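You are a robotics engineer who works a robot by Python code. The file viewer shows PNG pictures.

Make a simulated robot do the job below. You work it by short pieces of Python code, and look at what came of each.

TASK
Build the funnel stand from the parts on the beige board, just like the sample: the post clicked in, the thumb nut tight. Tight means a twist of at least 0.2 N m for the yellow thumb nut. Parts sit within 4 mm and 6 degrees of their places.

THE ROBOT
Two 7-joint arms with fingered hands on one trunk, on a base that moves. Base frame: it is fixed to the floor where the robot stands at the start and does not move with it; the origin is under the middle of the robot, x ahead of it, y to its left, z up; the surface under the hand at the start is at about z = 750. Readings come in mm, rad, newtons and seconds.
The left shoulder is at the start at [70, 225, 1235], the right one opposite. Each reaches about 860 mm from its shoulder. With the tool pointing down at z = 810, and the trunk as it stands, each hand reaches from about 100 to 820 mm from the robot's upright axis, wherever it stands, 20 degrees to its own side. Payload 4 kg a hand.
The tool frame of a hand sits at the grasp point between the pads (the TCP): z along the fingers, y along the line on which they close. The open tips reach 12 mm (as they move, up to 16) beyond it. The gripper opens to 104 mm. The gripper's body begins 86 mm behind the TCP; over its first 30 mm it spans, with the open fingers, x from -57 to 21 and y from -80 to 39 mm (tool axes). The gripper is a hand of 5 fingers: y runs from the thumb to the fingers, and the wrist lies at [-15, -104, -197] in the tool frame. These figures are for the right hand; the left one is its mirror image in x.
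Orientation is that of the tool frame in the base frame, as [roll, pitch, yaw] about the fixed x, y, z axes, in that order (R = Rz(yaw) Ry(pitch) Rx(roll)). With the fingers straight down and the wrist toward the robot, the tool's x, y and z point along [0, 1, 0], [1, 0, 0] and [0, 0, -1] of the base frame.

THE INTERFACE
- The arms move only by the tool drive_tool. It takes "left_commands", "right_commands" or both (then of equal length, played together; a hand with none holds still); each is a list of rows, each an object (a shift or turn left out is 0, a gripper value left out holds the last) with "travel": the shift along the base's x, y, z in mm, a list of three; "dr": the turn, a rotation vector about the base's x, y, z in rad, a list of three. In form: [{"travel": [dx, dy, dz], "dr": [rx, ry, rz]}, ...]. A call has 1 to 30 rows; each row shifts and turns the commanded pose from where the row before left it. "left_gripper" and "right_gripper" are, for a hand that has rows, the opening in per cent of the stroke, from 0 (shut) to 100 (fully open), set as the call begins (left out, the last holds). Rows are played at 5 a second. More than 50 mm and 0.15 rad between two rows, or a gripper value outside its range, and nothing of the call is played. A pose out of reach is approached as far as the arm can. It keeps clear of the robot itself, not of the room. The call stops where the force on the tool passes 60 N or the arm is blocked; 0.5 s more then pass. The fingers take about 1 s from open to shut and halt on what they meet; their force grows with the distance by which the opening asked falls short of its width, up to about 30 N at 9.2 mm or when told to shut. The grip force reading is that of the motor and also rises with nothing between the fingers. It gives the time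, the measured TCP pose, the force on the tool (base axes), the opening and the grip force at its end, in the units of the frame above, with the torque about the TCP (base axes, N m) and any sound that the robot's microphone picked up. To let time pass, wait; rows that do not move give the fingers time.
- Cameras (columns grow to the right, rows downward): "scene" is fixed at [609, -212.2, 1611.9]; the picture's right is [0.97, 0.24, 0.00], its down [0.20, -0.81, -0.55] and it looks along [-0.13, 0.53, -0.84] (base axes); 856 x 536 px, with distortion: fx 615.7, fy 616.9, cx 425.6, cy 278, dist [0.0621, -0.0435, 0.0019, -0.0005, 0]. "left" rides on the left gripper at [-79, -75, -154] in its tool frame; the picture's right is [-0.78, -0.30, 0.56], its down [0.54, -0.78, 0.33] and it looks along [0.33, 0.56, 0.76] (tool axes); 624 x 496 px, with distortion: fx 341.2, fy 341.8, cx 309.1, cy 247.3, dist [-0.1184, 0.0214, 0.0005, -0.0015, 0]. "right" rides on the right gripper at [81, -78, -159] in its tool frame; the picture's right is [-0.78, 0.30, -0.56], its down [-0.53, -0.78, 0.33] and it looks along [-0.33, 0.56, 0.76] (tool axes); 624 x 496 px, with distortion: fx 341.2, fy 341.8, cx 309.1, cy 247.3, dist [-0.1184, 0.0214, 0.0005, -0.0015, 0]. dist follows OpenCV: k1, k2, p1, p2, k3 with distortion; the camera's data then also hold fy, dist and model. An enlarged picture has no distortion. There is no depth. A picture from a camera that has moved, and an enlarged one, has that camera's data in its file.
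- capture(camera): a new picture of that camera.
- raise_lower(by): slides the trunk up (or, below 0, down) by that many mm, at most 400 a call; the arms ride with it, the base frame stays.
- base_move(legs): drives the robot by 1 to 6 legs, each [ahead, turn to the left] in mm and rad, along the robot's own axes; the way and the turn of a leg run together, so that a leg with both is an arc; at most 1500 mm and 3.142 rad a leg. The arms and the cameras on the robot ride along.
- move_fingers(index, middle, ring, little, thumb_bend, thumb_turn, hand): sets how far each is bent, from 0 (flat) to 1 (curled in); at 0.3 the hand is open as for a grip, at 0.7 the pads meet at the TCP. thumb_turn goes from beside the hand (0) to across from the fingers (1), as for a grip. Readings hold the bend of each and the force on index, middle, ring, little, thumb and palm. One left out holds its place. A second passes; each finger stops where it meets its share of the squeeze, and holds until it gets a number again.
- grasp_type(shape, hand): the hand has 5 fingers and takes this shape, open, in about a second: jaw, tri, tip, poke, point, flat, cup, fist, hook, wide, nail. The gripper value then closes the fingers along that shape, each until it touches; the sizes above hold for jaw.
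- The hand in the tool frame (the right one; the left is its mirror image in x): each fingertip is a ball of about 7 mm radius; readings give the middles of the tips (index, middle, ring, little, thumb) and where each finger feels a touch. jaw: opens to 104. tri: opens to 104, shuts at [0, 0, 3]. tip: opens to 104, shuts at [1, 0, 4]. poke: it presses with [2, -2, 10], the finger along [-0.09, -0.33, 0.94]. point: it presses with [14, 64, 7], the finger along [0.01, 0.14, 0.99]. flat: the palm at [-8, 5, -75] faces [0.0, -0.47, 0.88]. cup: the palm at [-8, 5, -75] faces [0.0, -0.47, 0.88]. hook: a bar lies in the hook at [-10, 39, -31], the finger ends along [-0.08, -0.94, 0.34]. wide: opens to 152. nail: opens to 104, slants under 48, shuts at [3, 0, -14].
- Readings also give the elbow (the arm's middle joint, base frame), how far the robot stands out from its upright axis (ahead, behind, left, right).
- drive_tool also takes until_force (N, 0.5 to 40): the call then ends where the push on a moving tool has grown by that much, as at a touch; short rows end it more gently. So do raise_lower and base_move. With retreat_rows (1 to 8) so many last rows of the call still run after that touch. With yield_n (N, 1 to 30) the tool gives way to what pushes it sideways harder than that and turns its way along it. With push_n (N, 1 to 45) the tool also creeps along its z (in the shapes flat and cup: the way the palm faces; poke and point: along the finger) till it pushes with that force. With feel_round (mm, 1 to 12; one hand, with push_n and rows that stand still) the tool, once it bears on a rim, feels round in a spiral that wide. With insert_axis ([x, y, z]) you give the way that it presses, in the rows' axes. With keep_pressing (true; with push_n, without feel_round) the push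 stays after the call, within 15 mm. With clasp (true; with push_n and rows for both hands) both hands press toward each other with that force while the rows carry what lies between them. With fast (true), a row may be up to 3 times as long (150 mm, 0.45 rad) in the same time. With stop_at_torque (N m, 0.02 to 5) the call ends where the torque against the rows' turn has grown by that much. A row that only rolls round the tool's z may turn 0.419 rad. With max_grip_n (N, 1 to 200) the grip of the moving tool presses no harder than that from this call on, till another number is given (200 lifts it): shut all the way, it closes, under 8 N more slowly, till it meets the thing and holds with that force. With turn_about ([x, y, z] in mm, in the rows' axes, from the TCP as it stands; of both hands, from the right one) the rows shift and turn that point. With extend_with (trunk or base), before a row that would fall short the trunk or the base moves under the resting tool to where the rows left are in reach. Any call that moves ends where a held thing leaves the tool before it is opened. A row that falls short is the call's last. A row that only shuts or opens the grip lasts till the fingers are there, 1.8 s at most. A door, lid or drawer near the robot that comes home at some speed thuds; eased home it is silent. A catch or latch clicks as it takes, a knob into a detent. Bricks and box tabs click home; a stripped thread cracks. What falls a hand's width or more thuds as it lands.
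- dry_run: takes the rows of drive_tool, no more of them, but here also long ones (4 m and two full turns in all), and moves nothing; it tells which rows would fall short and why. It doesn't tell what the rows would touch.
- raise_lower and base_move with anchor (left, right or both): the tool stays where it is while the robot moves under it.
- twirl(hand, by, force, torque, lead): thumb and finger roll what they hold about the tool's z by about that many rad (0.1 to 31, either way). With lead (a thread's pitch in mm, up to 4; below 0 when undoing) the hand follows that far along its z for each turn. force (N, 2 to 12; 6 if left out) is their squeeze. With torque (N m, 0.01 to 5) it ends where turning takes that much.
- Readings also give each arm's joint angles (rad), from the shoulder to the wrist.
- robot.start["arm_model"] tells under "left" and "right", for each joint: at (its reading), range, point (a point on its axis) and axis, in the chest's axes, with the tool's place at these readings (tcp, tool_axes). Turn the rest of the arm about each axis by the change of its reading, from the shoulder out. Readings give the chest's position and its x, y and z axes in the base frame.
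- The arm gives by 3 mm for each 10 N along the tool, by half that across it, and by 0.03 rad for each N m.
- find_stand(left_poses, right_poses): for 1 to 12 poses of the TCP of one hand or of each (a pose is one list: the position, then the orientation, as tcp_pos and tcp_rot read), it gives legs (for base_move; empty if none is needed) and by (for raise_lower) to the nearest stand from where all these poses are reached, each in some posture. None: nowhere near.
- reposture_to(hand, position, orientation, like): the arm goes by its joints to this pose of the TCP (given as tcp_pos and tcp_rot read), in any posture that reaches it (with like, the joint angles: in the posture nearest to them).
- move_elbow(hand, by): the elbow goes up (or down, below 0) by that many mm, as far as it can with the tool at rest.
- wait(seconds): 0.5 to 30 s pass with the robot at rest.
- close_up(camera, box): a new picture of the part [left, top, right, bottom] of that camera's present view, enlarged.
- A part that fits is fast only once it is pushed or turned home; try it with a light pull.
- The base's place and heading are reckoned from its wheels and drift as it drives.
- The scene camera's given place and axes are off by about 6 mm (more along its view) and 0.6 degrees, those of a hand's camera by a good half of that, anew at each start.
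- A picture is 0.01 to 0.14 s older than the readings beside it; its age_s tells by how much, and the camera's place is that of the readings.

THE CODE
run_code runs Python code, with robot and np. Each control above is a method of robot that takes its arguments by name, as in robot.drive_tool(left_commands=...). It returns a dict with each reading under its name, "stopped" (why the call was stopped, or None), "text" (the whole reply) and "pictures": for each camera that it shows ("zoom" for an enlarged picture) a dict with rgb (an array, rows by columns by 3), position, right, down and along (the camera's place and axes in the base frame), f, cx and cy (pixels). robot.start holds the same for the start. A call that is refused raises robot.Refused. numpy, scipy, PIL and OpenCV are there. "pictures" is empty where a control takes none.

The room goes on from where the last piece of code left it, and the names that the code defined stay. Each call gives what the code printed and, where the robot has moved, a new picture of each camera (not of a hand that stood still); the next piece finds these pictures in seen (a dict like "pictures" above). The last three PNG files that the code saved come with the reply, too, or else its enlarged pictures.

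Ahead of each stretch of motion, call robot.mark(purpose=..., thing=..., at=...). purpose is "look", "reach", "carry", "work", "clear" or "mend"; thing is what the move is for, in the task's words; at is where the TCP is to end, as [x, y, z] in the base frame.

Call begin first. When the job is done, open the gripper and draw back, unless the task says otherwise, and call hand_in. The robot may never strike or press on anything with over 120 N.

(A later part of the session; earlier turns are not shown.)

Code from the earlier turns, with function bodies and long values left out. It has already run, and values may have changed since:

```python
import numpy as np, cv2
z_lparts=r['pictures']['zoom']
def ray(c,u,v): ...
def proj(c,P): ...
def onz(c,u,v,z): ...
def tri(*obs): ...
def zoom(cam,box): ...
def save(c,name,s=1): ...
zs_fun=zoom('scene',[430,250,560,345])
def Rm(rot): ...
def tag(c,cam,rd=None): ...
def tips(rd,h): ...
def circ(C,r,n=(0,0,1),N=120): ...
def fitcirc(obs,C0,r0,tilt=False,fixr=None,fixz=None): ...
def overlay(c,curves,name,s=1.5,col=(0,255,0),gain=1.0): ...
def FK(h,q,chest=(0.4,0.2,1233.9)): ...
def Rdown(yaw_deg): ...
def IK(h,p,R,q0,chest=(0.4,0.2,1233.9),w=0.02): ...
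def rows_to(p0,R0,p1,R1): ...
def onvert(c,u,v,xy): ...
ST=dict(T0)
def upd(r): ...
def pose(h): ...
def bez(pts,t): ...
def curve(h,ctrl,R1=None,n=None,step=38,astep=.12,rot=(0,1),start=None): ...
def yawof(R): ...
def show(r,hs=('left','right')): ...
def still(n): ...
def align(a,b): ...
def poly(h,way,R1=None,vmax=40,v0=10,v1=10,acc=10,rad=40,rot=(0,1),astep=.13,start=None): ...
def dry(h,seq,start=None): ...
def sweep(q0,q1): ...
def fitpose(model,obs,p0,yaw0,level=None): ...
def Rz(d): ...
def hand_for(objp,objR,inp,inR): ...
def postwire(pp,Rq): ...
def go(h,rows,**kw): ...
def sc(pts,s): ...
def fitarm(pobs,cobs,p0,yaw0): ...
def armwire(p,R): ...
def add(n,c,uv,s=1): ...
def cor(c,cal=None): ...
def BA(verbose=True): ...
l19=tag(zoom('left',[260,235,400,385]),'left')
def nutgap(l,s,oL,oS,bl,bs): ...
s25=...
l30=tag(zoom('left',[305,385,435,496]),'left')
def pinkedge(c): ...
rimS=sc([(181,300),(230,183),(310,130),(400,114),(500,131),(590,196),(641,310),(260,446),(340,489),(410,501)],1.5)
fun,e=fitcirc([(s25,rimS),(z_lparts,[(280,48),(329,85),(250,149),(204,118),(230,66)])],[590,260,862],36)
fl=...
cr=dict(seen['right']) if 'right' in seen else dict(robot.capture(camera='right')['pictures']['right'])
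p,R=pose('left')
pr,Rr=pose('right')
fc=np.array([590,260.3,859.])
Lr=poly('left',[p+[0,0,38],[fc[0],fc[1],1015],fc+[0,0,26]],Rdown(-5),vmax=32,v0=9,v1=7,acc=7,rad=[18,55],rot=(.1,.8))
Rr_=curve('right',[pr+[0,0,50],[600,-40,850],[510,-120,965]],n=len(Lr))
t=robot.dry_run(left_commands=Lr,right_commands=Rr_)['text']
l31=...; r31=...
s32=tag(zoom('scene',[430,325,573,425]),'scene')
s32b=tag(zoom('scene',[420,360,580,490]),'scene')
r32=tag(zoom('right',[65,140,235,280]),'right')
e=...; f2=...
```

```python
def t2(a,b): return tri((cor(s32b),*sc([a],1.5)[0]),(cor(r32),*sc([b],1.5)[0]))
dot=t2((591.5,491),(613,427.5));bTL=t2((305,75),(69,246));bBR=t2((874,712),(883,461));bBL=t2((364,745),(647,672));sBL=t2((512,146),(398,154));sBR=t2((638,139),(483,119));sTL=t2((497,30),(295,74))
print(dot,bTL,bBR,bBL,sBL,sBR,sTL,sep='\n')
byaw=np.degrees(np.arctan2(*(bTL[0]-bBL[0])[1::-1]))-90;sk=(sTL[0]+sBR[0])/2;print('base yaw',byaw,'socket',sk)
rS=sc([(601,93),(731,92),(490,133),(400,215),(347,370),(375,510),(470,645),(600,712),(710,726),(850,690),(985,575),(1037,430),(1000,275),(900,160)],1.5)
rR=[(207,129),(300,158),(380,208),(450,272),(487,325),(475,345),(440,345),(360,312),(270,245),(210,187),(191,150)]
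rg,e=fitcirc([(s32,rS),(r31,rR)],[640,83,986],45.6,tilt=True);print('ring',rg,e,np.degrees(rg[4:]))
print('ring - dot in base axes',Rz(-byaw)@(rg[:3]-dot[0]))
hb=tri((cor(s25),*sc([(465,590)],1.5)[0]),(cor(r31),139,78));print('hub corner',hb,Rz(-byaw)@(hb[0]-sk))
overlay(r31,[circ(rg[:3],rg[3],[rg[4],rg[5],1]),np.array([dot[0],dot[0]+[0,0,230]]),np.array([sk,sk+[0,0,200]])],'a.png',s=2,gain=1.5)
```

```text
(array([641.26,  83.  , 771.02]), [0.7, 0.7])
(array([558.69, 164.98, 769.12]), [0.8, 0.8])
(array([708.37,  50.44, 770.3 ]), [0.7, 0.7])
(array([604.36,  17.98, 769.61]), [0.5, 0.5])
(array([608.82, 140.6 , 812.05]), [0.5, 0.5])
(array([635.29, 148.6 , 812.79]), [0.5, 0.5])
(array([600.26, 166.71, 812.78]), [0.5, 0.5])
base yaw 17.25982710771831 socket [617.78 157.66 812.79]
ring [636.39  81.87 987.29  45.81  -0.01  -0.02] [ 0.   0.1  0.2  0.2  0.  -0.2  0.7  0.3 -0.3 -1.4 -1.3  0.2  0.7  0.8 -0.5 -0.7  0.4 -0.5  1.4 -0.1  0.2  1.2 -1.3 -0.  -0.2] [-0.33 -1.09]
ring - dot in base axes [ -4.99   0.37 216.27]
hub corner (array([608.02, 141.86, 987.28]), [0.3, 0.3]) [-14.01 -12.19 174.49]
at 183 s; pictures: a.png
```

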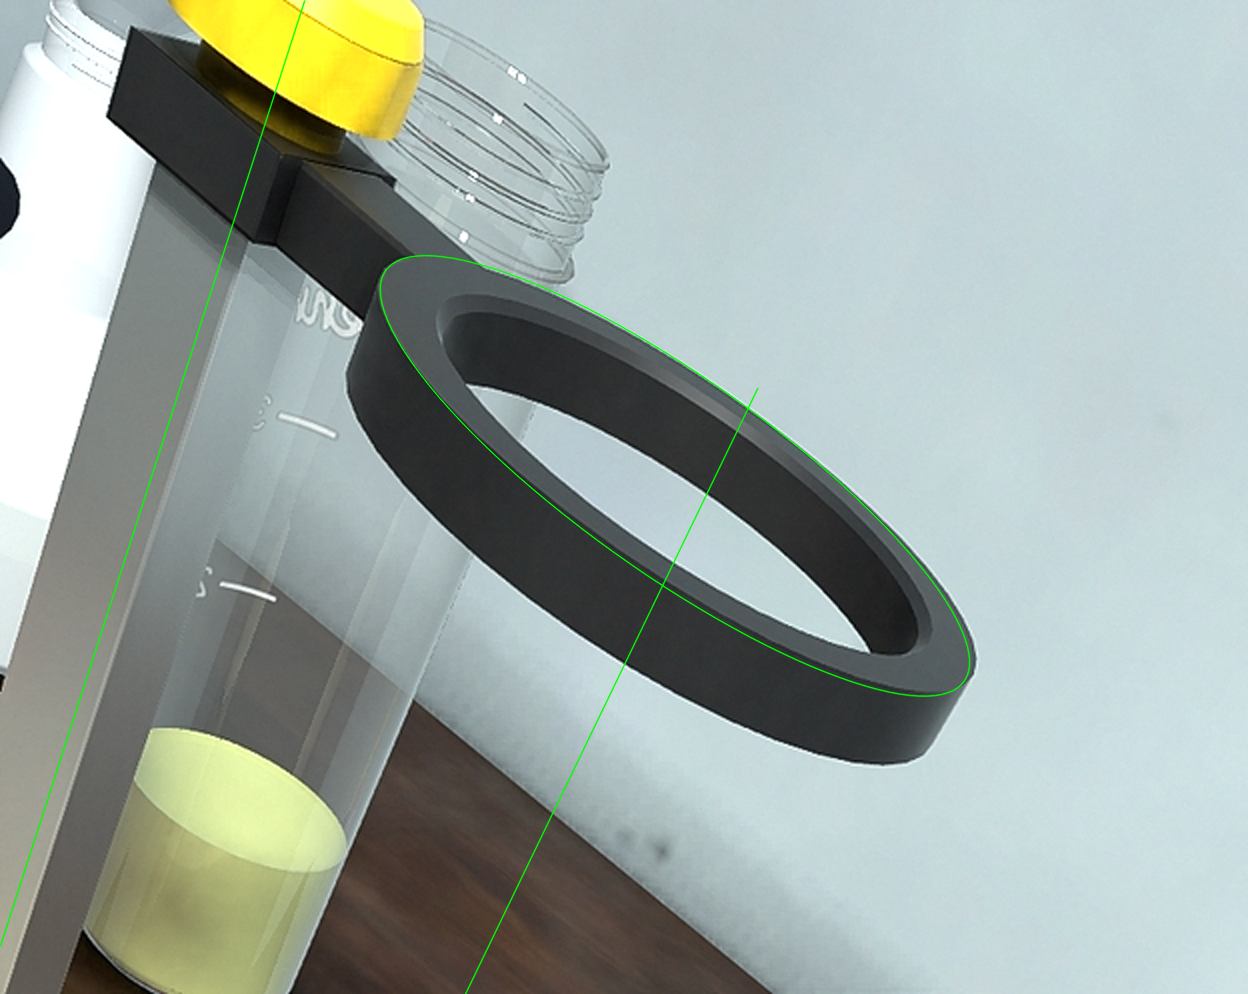

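```python
fc=np.array([590.4,260.5,859.6])
rows=poly('left',[fc+[0,0,14],fc],Rdown(-5),vmax=9,v0=6,v1=4,acc=4,rad=8)
r=go('left',rows+still(1),left_gripper=84)
l33=tag(zoom('left',[240,205,430,395]),'left');s33=tag(zoom('scene',[415,240,558,330]),'scene')
p,R=pose('left');print('rim centre in tool',R.T@(f2[:3]-p))
```

```text
t 184.5 stopped: None
left joints allow a turn about the tool's z of: [0.349, -2.793]
left [590.8 262.1 859.7] yaw -4.9 z [-0.003, -0.008, -1.0] F [-0.4, 1.1, 0.1] T [0.0, -0.03, -0.02] w 88.4 g 0.0 ff [0.0, 0.1, 0.0, 0.0, 0.0, 0.0]
   tips [[-8.6, 51.3, 3.7], [9.7, 50.5, 3.9], [25.4, -6.8, -54.5], [37.5, -7.7, -61.8], [-0.3, -51.3, 3.0]] q [1.379, 0.922, -1.859, 1.67, 0.773, -0.731, 1.105] {}
rim centre in tool [-0.84 -0.21 -1.15]
at 185 s; pictures: scene, left, 200_zoom.png, 201_zoom.png
```

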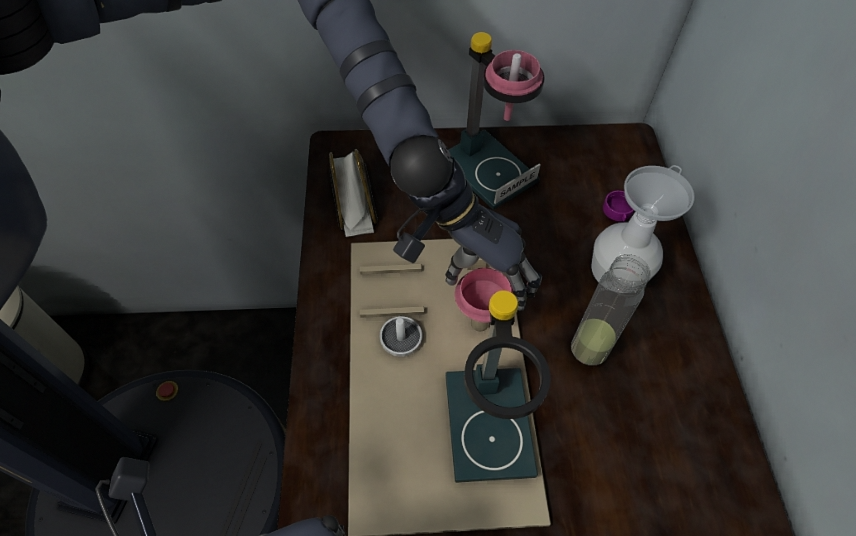

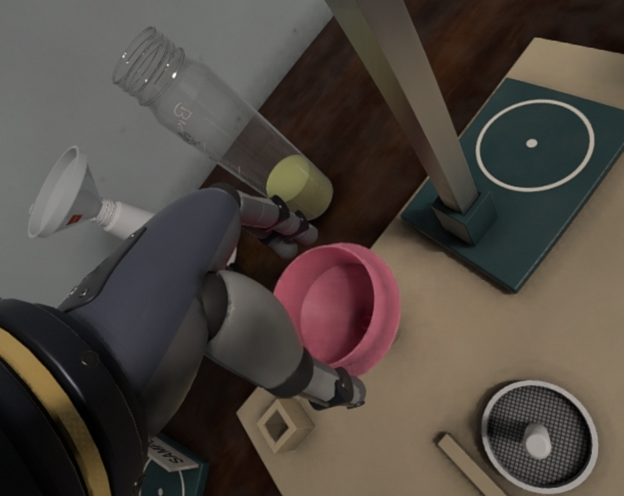

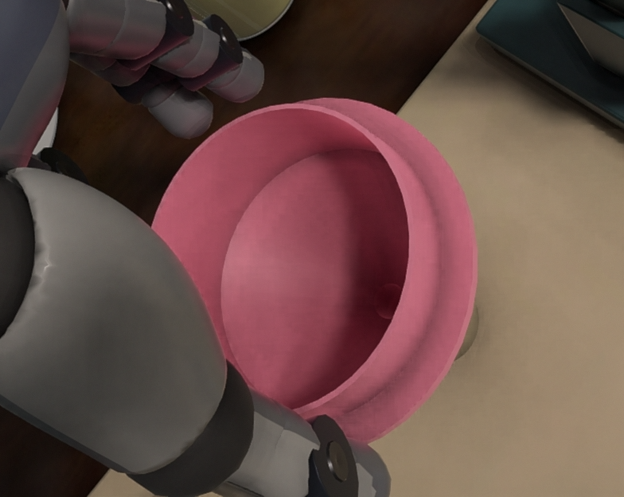

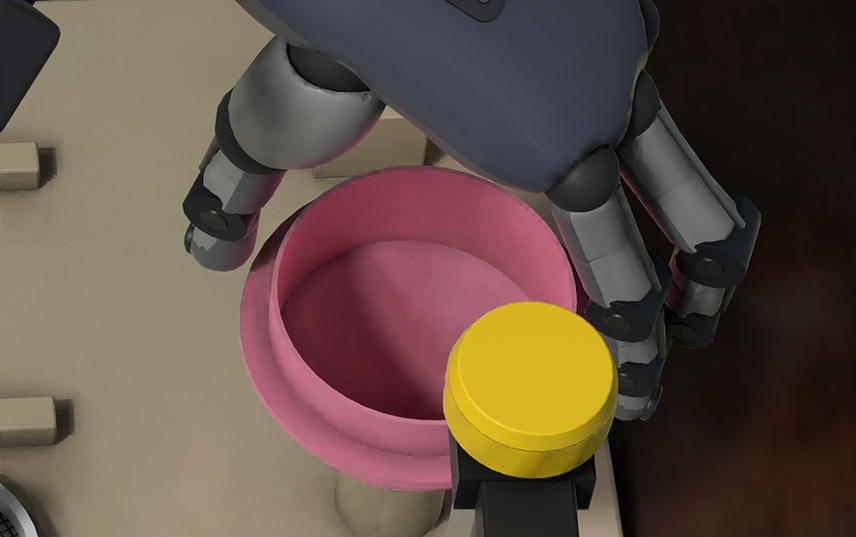

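```python
r=show(robot.drive_tool(left_commands=[{'travel':[0,-1.0,-1.5]}]+still(5),left_gripper=0,max_grip_n=12),['left'])
l34=tag(zoom('left',[240,205,430,395]),'left');s34=tag(zoom('scene',[415,240,558,330]),'scene')
```

```text
t 186.2 stopped: None
left joints allow a turn about the tool's z of: [0.349, -2.793]
left [592.5 261.9 858. ] yaw -4.9 z [-0.003, -0.008, -1.0] F [0.3, -0.4, 0.4] T [0.0, -0.01, 0.01] w 71.7 g 8.3 ff [0.8, 0.3, 0.0, 0.1, 0.6, 0.1]
   tips [[-9.2, 39.0, 3.9], [8.1, 41.2, 3.9], [25.4, -6.8, -54.5], [37.5, -7.7, -61.8], [-0.3, -44.9, 3.0]] q [1.374, 0.916, -1.857, 1.665, 0.766, -0.73, 1.108] {'left_mean force': [0.25, 0.08, 0.72], 'left_touch': [[-7.6, 33.8, 5.6], [7.9, 39.4, 10.7], None, None, [-0.6, -39.1, 4.6]]}
at 186 s; pictures: scene, left, 204_zoom.png, 205_zoom.png
```

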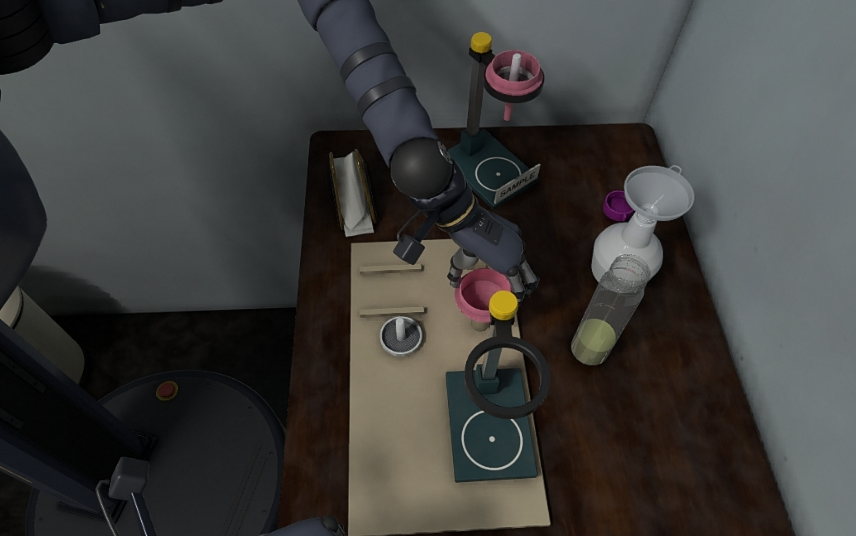

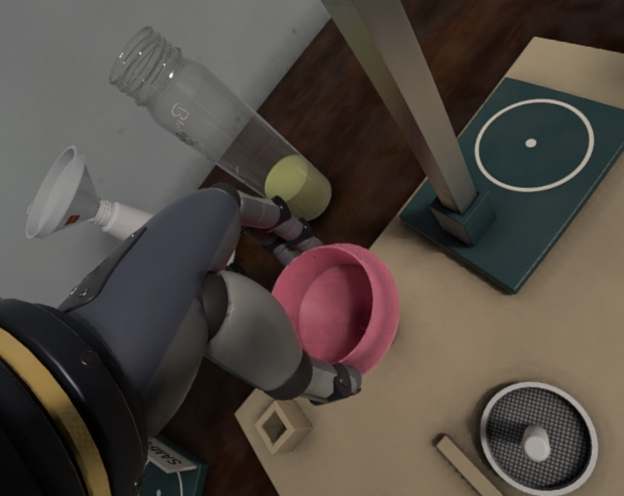

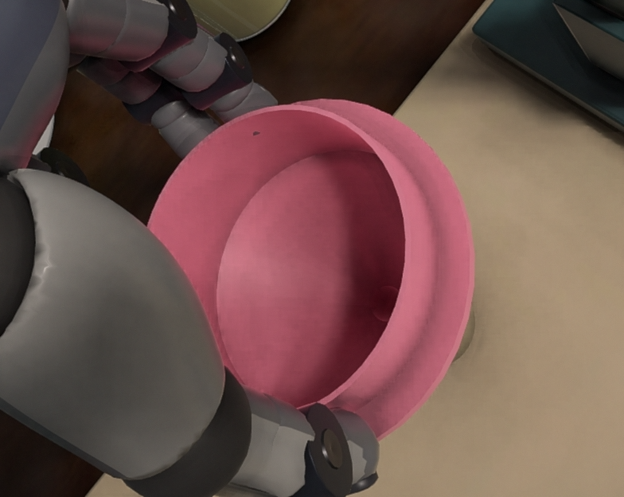

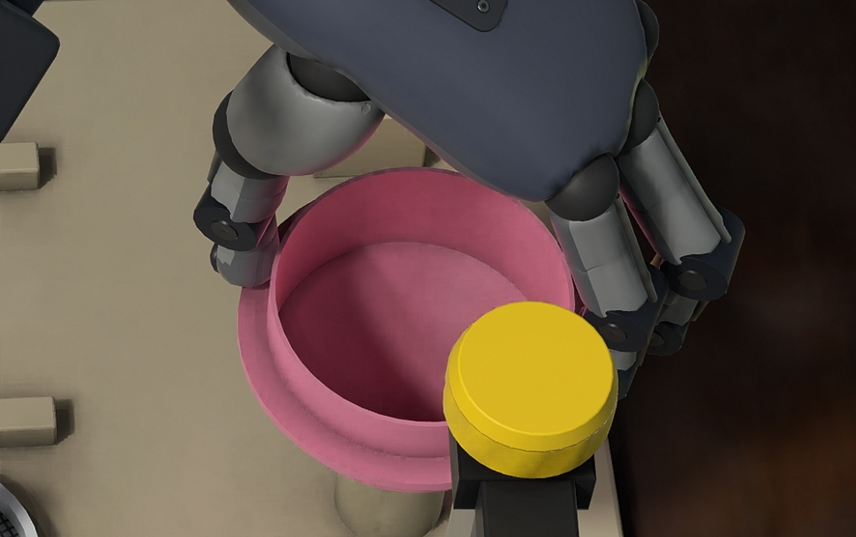

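```python
r=show(robot.drive_tool(left_commands=still(3),left_gripper=0,max_grip_n=14),['left'])
l34=tag(zoom('left',[240,205,430,395]),'left');s34=tag(zoom('scene',[415,240,558,330]),'scene')
```

```text
t 187.1 stopped: None
left joints allow a turn about the tool's z of: [0.349, -2.793]
left [592.4 262.  858. ] yaw -4.9 z [-0.003, -0.008, -1.0] F [0.0, -0.2, 0.2] T [0.0, 0.0, -0.04] w 68.2 g 14.5 ff [6.0, 7.0, 0.0, 0.0, 12.7, 0.0]
   tips [[-8.2, 37.4, 4.2], [9.8, 41.0, 3.7], [25.1, -6.4, -63.1], [35.8, -7.3, -68.0], [-0.2, -42.0, 2.4]] q [1.374, 0.916, -1.857, 1.665, 0.768, -0.73, 1.108] {'left_mean force': [0.04, -0.1, 0.54], 'left_touch': [[-7.3, 35.1, 6.0], [4.9, 40.1, 11.8], None, None, [-1.1, -37.4, 2.4]]}
at 187 s; pictures: scene, left, 208_zoom.png, 209_zoom.png
```

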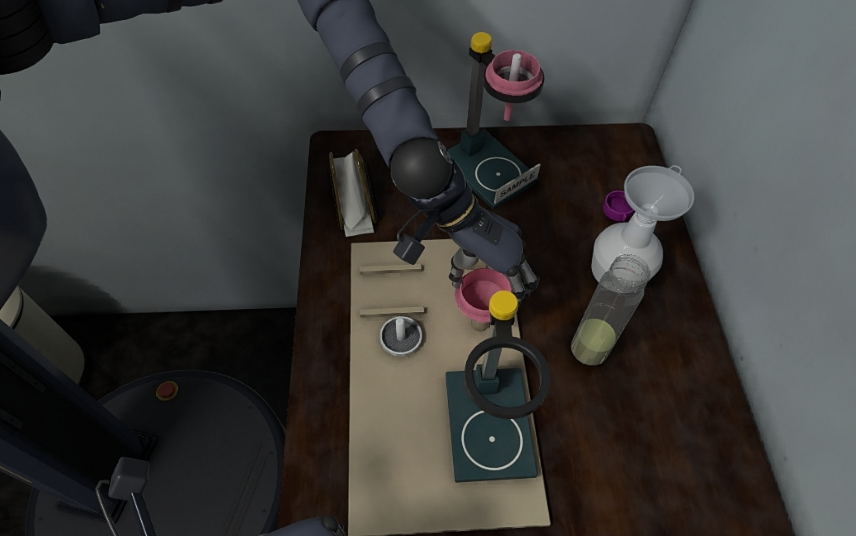

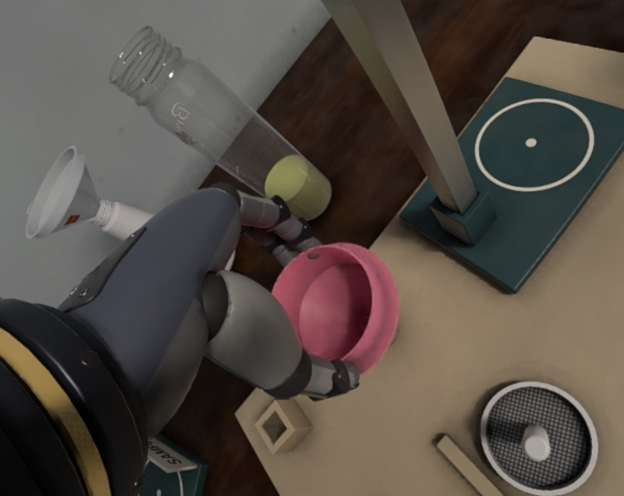

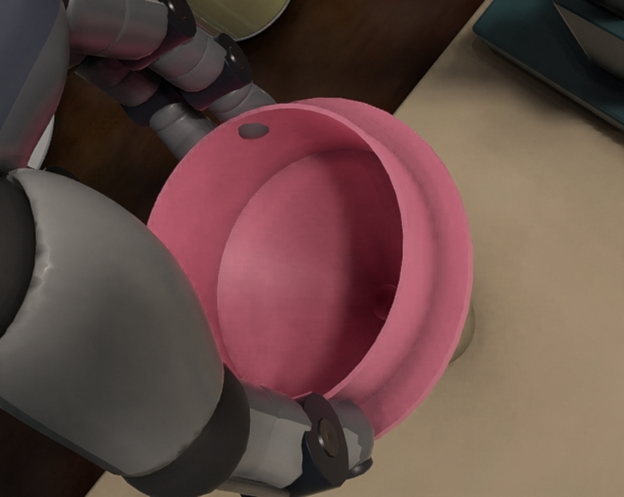

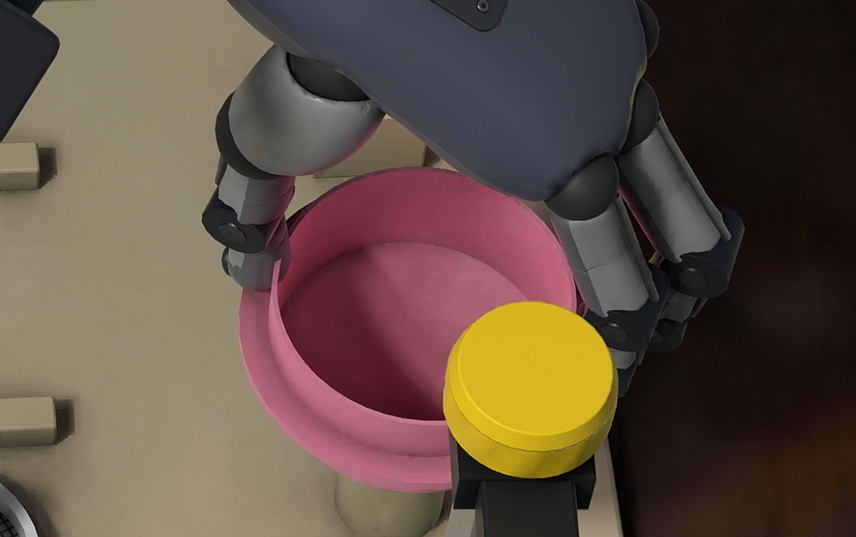

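```python
p,R=pose('left')
hov=np.array([637.3,81,1032])
rows=poly('left',[[p[0],p[1],1135],[hov[0],hov[1],1135],hov],Rdown(-5),vmax=36,v0=6,v1=6,acc=7,rad=[70,35])
sp_=poly.P-[0,0,98];print(np.c_[sp_,np.linalg.norm(sp_[:,:2]-[617,158],axis=1)])
robot.mark(purpose='carry',thing='funnel',at=[640,82,1001])
r=go('left',rows+still(1))
T35=dict(ST)
l35=tag(zoom('left',[240,205,450,405]),'left');s35=tag(zoom('scene',[430,310,590,430]),'scene');r35=tag(zoom('right',[170,0,330,150]),'right')
```

```text
[[ 592.4   262.    760.    106.87]
 [ 592.4   262.    769.45  106.87]
 [ 592.4   262.    785.33  106.87]
 [ 592.4   262.    807.63  106.87]
 [ 592.4   262.    836.37  106.87]
 [ 592.4   262.    870.37  106.87]
 [ 592.4   262.    904.88  106.87]
 [ 592.4   262.    939.38  106.87]
 [ 592.45  261.81  973.89  106.67]
 [ 594.43  253.83 1007.12   98.45]
 [ 600.39  229.79 1030.21   73.68]
 [ 608.48  197.17 1036.94   40.08]
 [ 616.79  163.67 1037.      5.68]
 [ 625.1   130.18 1037.     28.97]
 [ 633.3    97.13 1033.61   63.02]
 [ 637.26   81.15 1006.44   79.48]
 [ 637.3    81.    978.68   79.63]
 [ 637.3    81.    957.36   79.63]
 [ 637.3    81.    942.47   79.63]
 [ 637.3    81.    934.     79.63]]
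t 191.3 stopped: None
left joints allow a turn about the tool's z of: [2.094, -1.92]
left [ 638.3   81.1 1030. ] yaw -4.9 z [0.005, 0.004, -1.0] F [-0.7, -0.1, 0.4] T [0.01, 0.05, -0.02] w 65.2 g 14.0 ff [6.7, 6.8, 0.0, 0.1, 12.4, 0.0]
   tips [[-9.3, 37.8, 4.1], [7.4, 40.7, 4.2], [25.2, -3.7, -65.8], [36.9, -4.7, -71.4], [-0.2, -42.0, 2.4]] q [1.684, 0.49, -1.765, 1.578, 1.075, -1.115, 1.164] {'left_touch': [[-7.3, 35.1, 4.6], [3.7, 41.0, 11.5], None, None, [-0.9, -37.3, 3.1]]}
at 191 s; pictures: scene, left, 213_zoom.png, 214_zoom.png, 215_zoom.png
```

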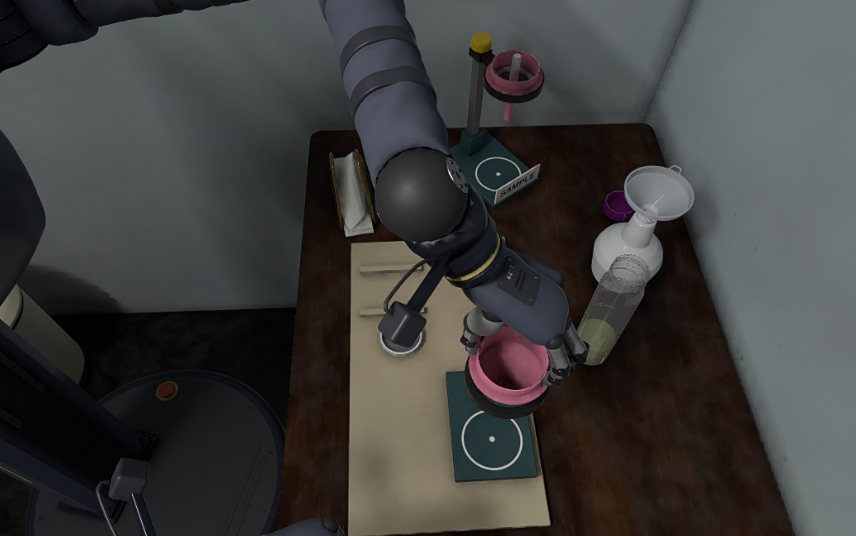

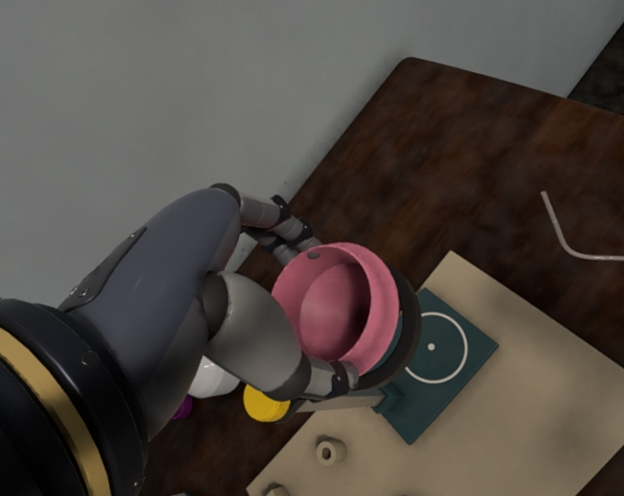

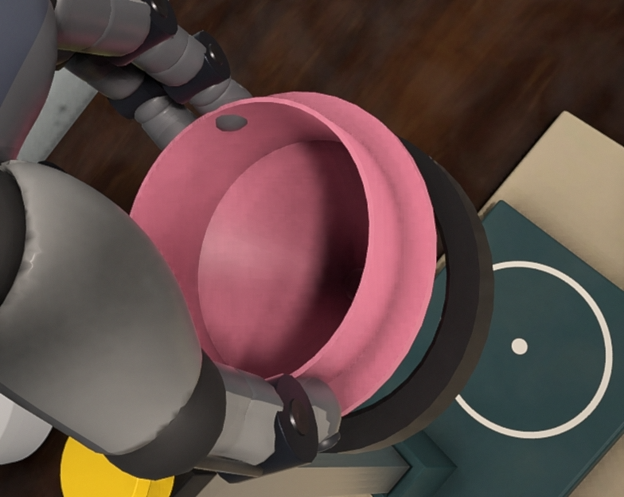

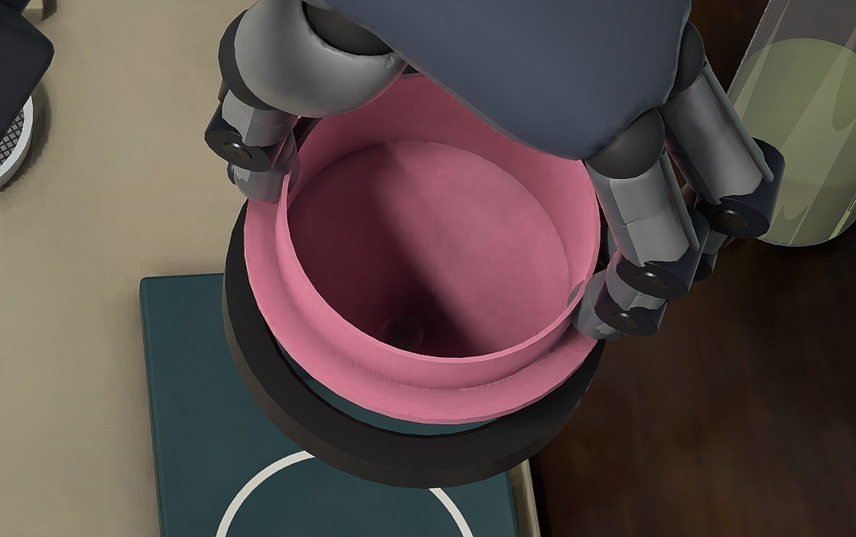

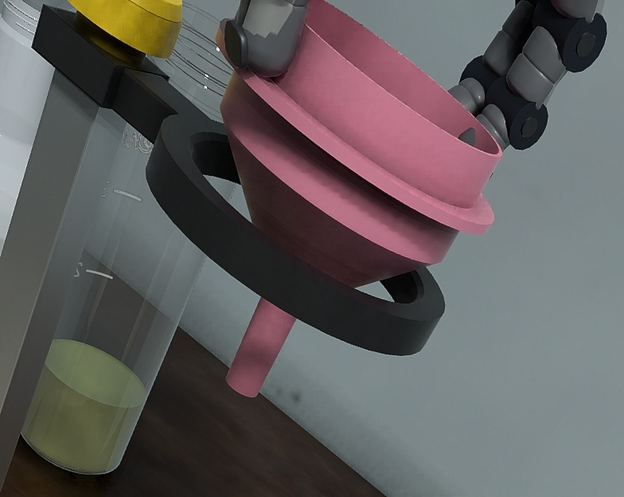

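```python
fS=[(277,210),(290,265),(330,320),(385,352),(450,363),(520,347),(575,305),(599,250),(598,200),(302,140)]
fL=[(131,216),(160,152),(205,112),(262,97),(315,113),(355,160),(373,230),(361,296),(325,355)]
fR=[(330,4),(400,48),(460,98),(500,143),(502,154),(470,148),(400,104),(340,58)]
fr,e=fitcirc([(s35,fS),(l35,fL),(r35,fR)],[637,81,1033],35.9,tilt=True);print('rim',fr,e,np.degrees(fr[4:]))
fr2,e=fitcirc([(s35,fS),(r35,fR)],[637,81,1033],35.9,tilt=True);print('rim scene+right',fr2,e,np.degrees(fr2[4:]))
nf=np.array([fr[4],fr[5],1]);nf/=np.linalg.norm(nf)
print('spout',proj(cor(r35),[fr[:3]-nf*99]),'seen (243,388)', onvert(r35,243,386,fr[:2]))
overlay(r35,[circ(fr[:3],fr[3],nf),circ(fr[:3]-nf*27,35,nf),circ(rg[:3],rg[3]),np.array([fr[:3],fr[:3]-nf*100])],'a.png',s=2);overlay(s35,[circ(fr[:3],fr[3],nf),circ(rg[:3],rg[3])],'b.png');overlay(l35,[circ(fr[:3],fr[3],nf),circ(rg[:3],rg[3])],'c.png')
```

```text
rim [ 636.38   78.48 1033.16   35.25   -0.02    0.01] [ 1.2  0.8  0.7  0.3 -0.1 -0.2  0.5  0.9  1.3  0.5 -0.9 -0.3 -0.3 -0.6 -0.9 -1.4 -0.8 -0.5  0.1 -1.9  1.4 -0.  -0.2  0.3  1.5 -0.4 -0.9] [-1.4   0.35]
rim scene+right [ 636.46   78.36 1033.17   35.63   -0.02    0.01] [ 0.9  0.4  0.3 -0.2 -0.6 -0.7 -0.   0.4  0.9  0.2 -1.9  1.5 -0.2 -0.7 -0.2  1.2 -0.4 -0.9] [-1.32  0.42]
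spout [[252.8  377.43]] seen (243,388) (array([636.62,  78.18, 930.48]), 0.4)
at 191 s; pictures: a.png, b.png, c.png
```

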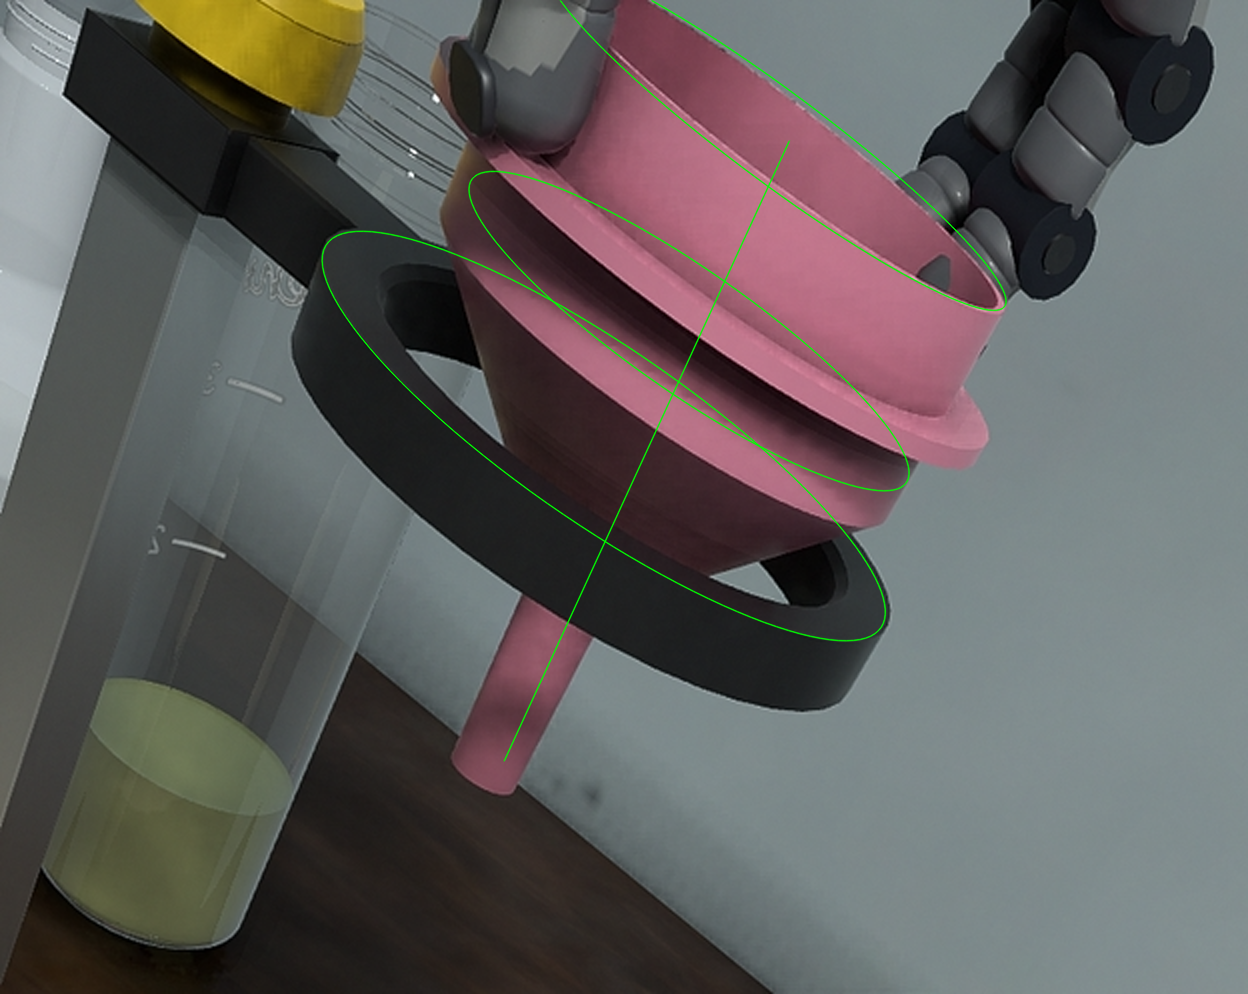

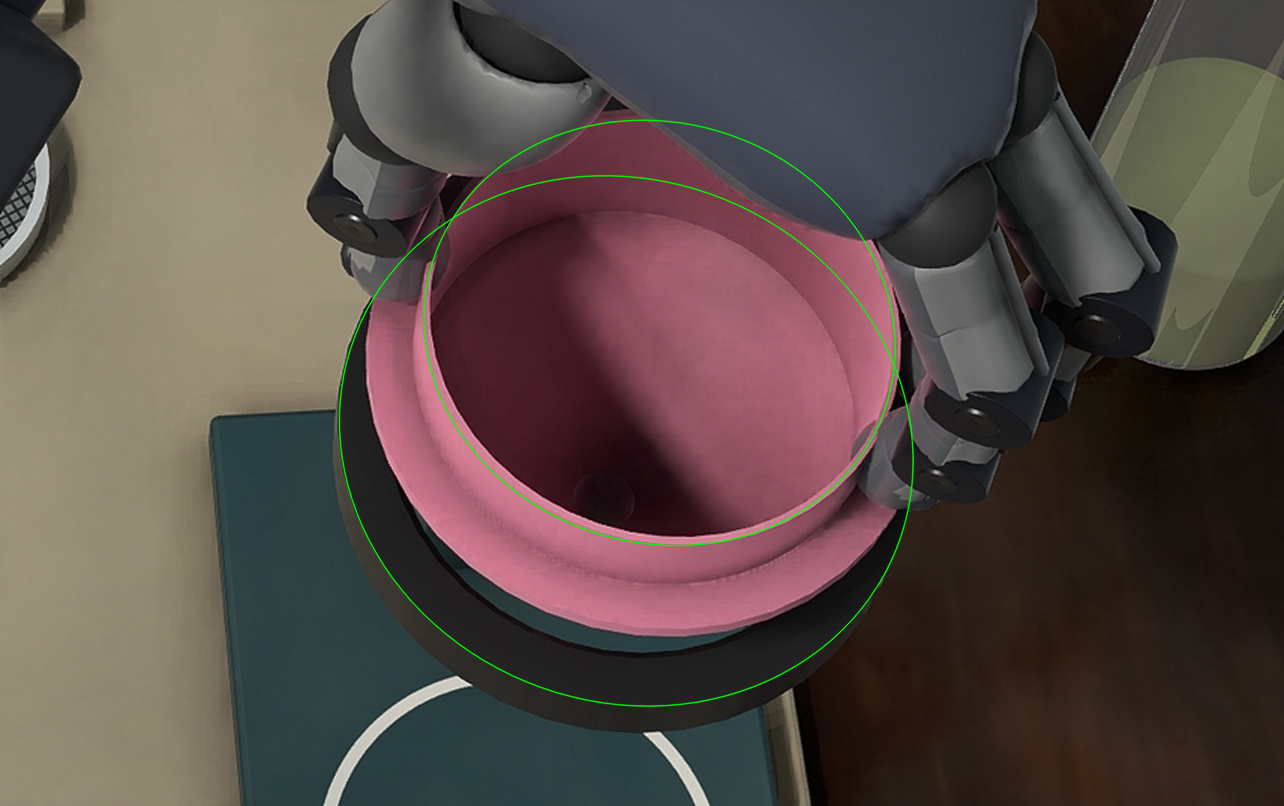

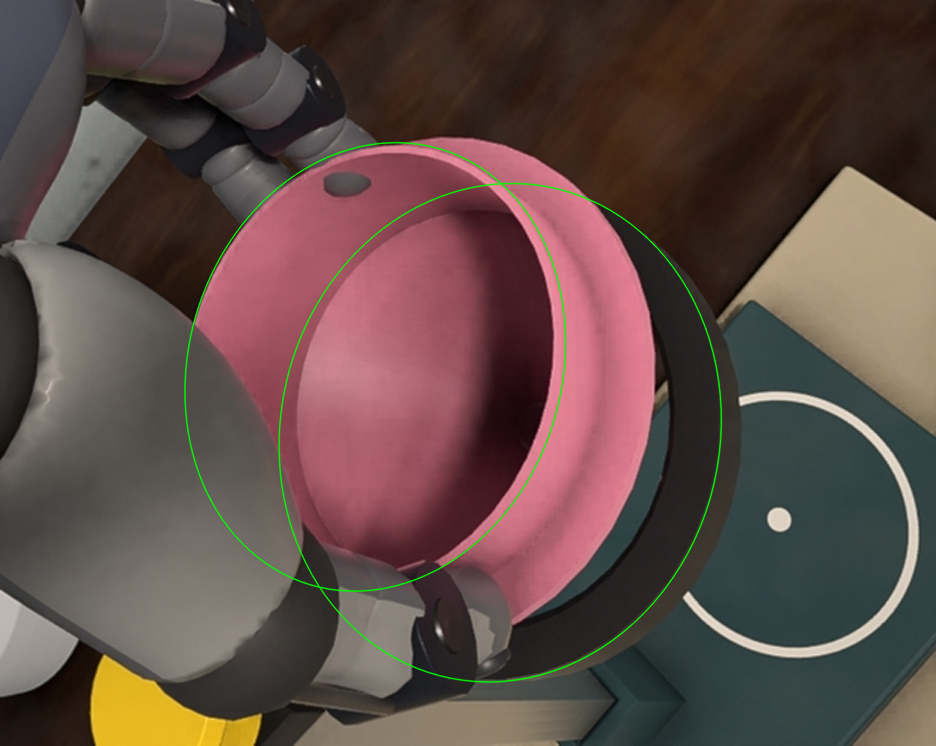

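```python
rows=[{'travel':[0,1.6,-5]},{'travel':[0,0,-5]}]+[{'travel':[0,0,-4]}]*7
r=show(robot.drive_tool(left_commands=rows,until_force=5),['left'])
s36=tag(zoom('scene',[430,310,590,430]),'scene');s36b=tag(zoom('scene',[420,360,580,490]),'scene');r36=tag(zoom('right',[170,0,330,150]),'right')
```

```text
t 193.7 stopped: stopped in row 9 (left hand): the force on the tool changed by as much as was asked; the commanded pose now lies on the row's line, as far along as the tool got
left joints allow a turn about the tool's z of: [1.92, -1.92]
stopped in row 9 (left hand): the force on the tool changed by as much as was asked; the commanded pose now lies on the row's line, as far along as the tool got
left [ 637.1   83.  1002.3] yaw -4.9 z [0.01, 0.002, -1.0] F [1.1, 0.0, 1.1] T [0.03, 0.04, 0.0] w 65.1 g 13.5 ff [6.3, 7.5, 0.0, 0.0, 13.0, 0.0]
   tips [[-9.3, 37.8, 4.1], [7.4, 40.7, 4.2], [25.2, -3.7, -65.8], [36.9, -4.7, -71.4], [-1.3, -41.3, 3.1]] q [1.632, 0.497, -1.775, 1.581, 1.011, -1.087, 1.194] {'left_touch': [[-6.7, 34.8, 4.9], [4.3, 40.4, 12.2], None, None, [-1.8, -38.1, 2.9]]}
at 194 s; pictures: scene, left, 218_zoom.png, 219_zoom.png, 220_zoom.png
```

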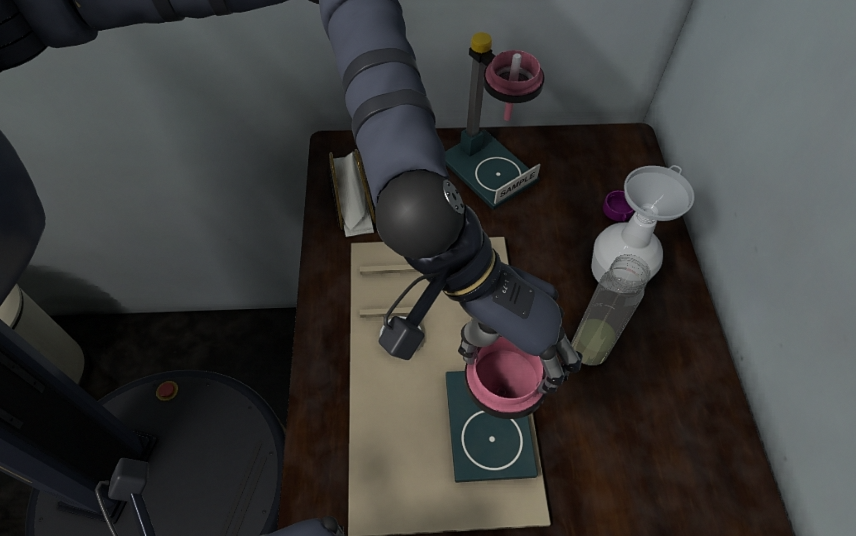

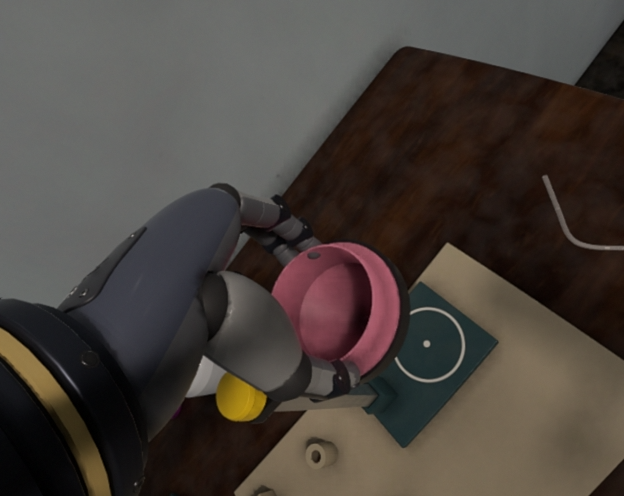

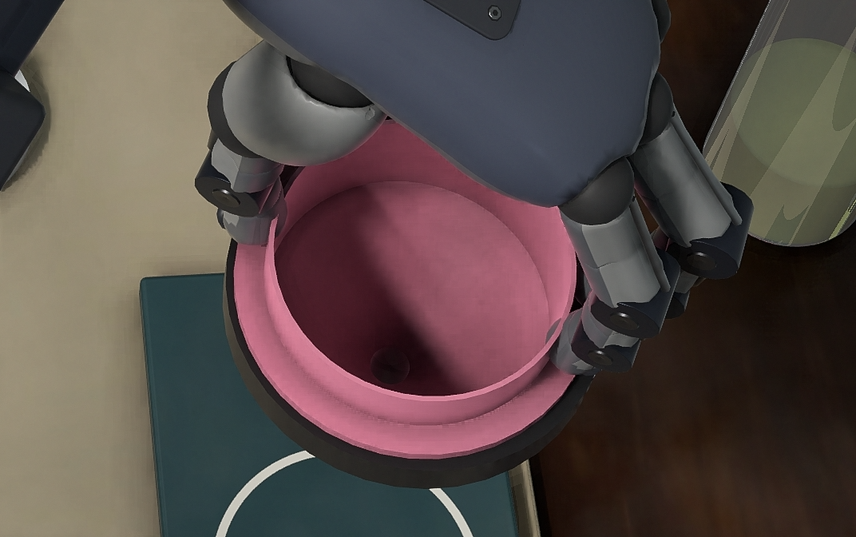

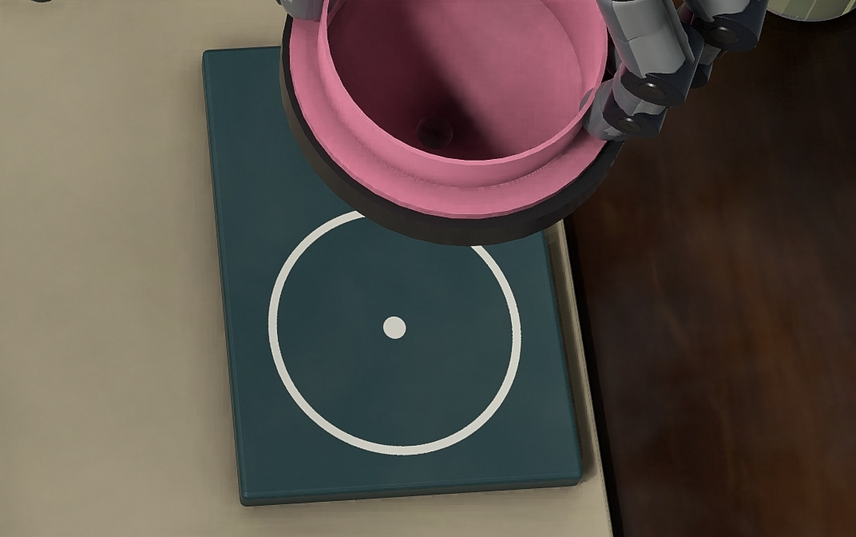

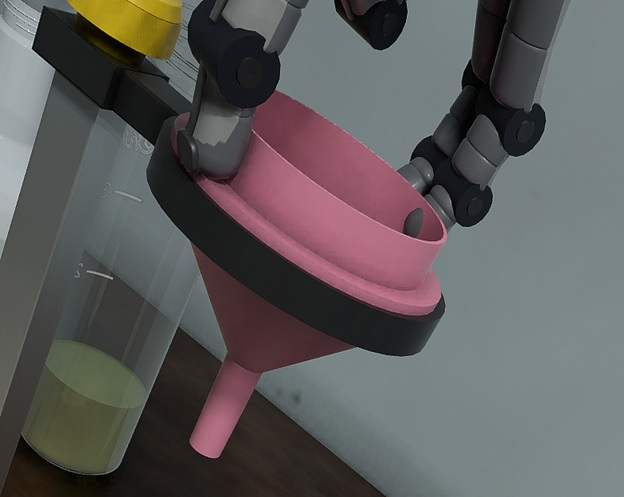

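```python
robot.mark(purpose='work',thing='funnel and ring arm (centre over the mark)',at=[642,84.5,1002])
rows=still(2)+[{'travel':[0.87,0.26,0],'dr':[0,0,0.008]}]*6
try:
    r=show(robot.drive_tool(left_commands=rows,push_n=5,until_force=3),['left'])
except robot.Refused as ex:
    print('refused',ex)
s37=tag(zoom('scene',[430,310,590,430]),'scene');s37b=tag(zoom('scene',[420,360,580,490]),'scene');r37=tag(zoom('right',[170,0,330,150]),'right');r37b=tag(zoom('right',[65,140,235,280]),'right')
def anag(a,b,name,g=1.5):
    A=a['rgb'].mean(2);B=b['rgb'].mean(2);save(np.clip(np.dstack([A,B,B])*g,0,255).astype(np.uint8),name,1.5)
anag(s36b,s37b,'a.png');anag(r36,r37,'b.png');anag(r32,r37b,'c.png')
```

```text
t 194.9 stopped: stopped in row 4 (left hand): the force on the tool changed by as much as was asked; the commanded pose now lies on the row's line, as far along as the tool got
left joints allow a turn about the tool's z of: [2.094, -1.92]
stopped in row 4 (left hand): the force on the tool changed by as much as was asked; the commanded pose now lies on the row's line, as far along as the tool got
left [ 636.6   81.8 1003.2] yaw -5.2 z [0.01, 0.0, -1.0] F [-0.5, -0.5, 2.1] T [0.03, 0.02, 0.04] w 65.1 g 13.9 ff [6.1, 7.5, 0.0, 0.0, 13.4, 0.0]
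   tips [[-9.3, 37.8, 4.1], [7.4, 40.7, 4.2], [25.2, -3.7, -65.8], [36.9, -4.7, -71.4], [0.2, -42.0, 3.0]] q [1.63, 0.501, -1.772, 1.581, 1.011, -1.082, 1.187] {'left_touch': [[-7.6, 35.3, 4.9], [3.3, 40.6, 11.1], None, None, [-1.1, -38.1, 2.4]]}
at 195 s; pictures: scene, a.png, b.png, c.png
```

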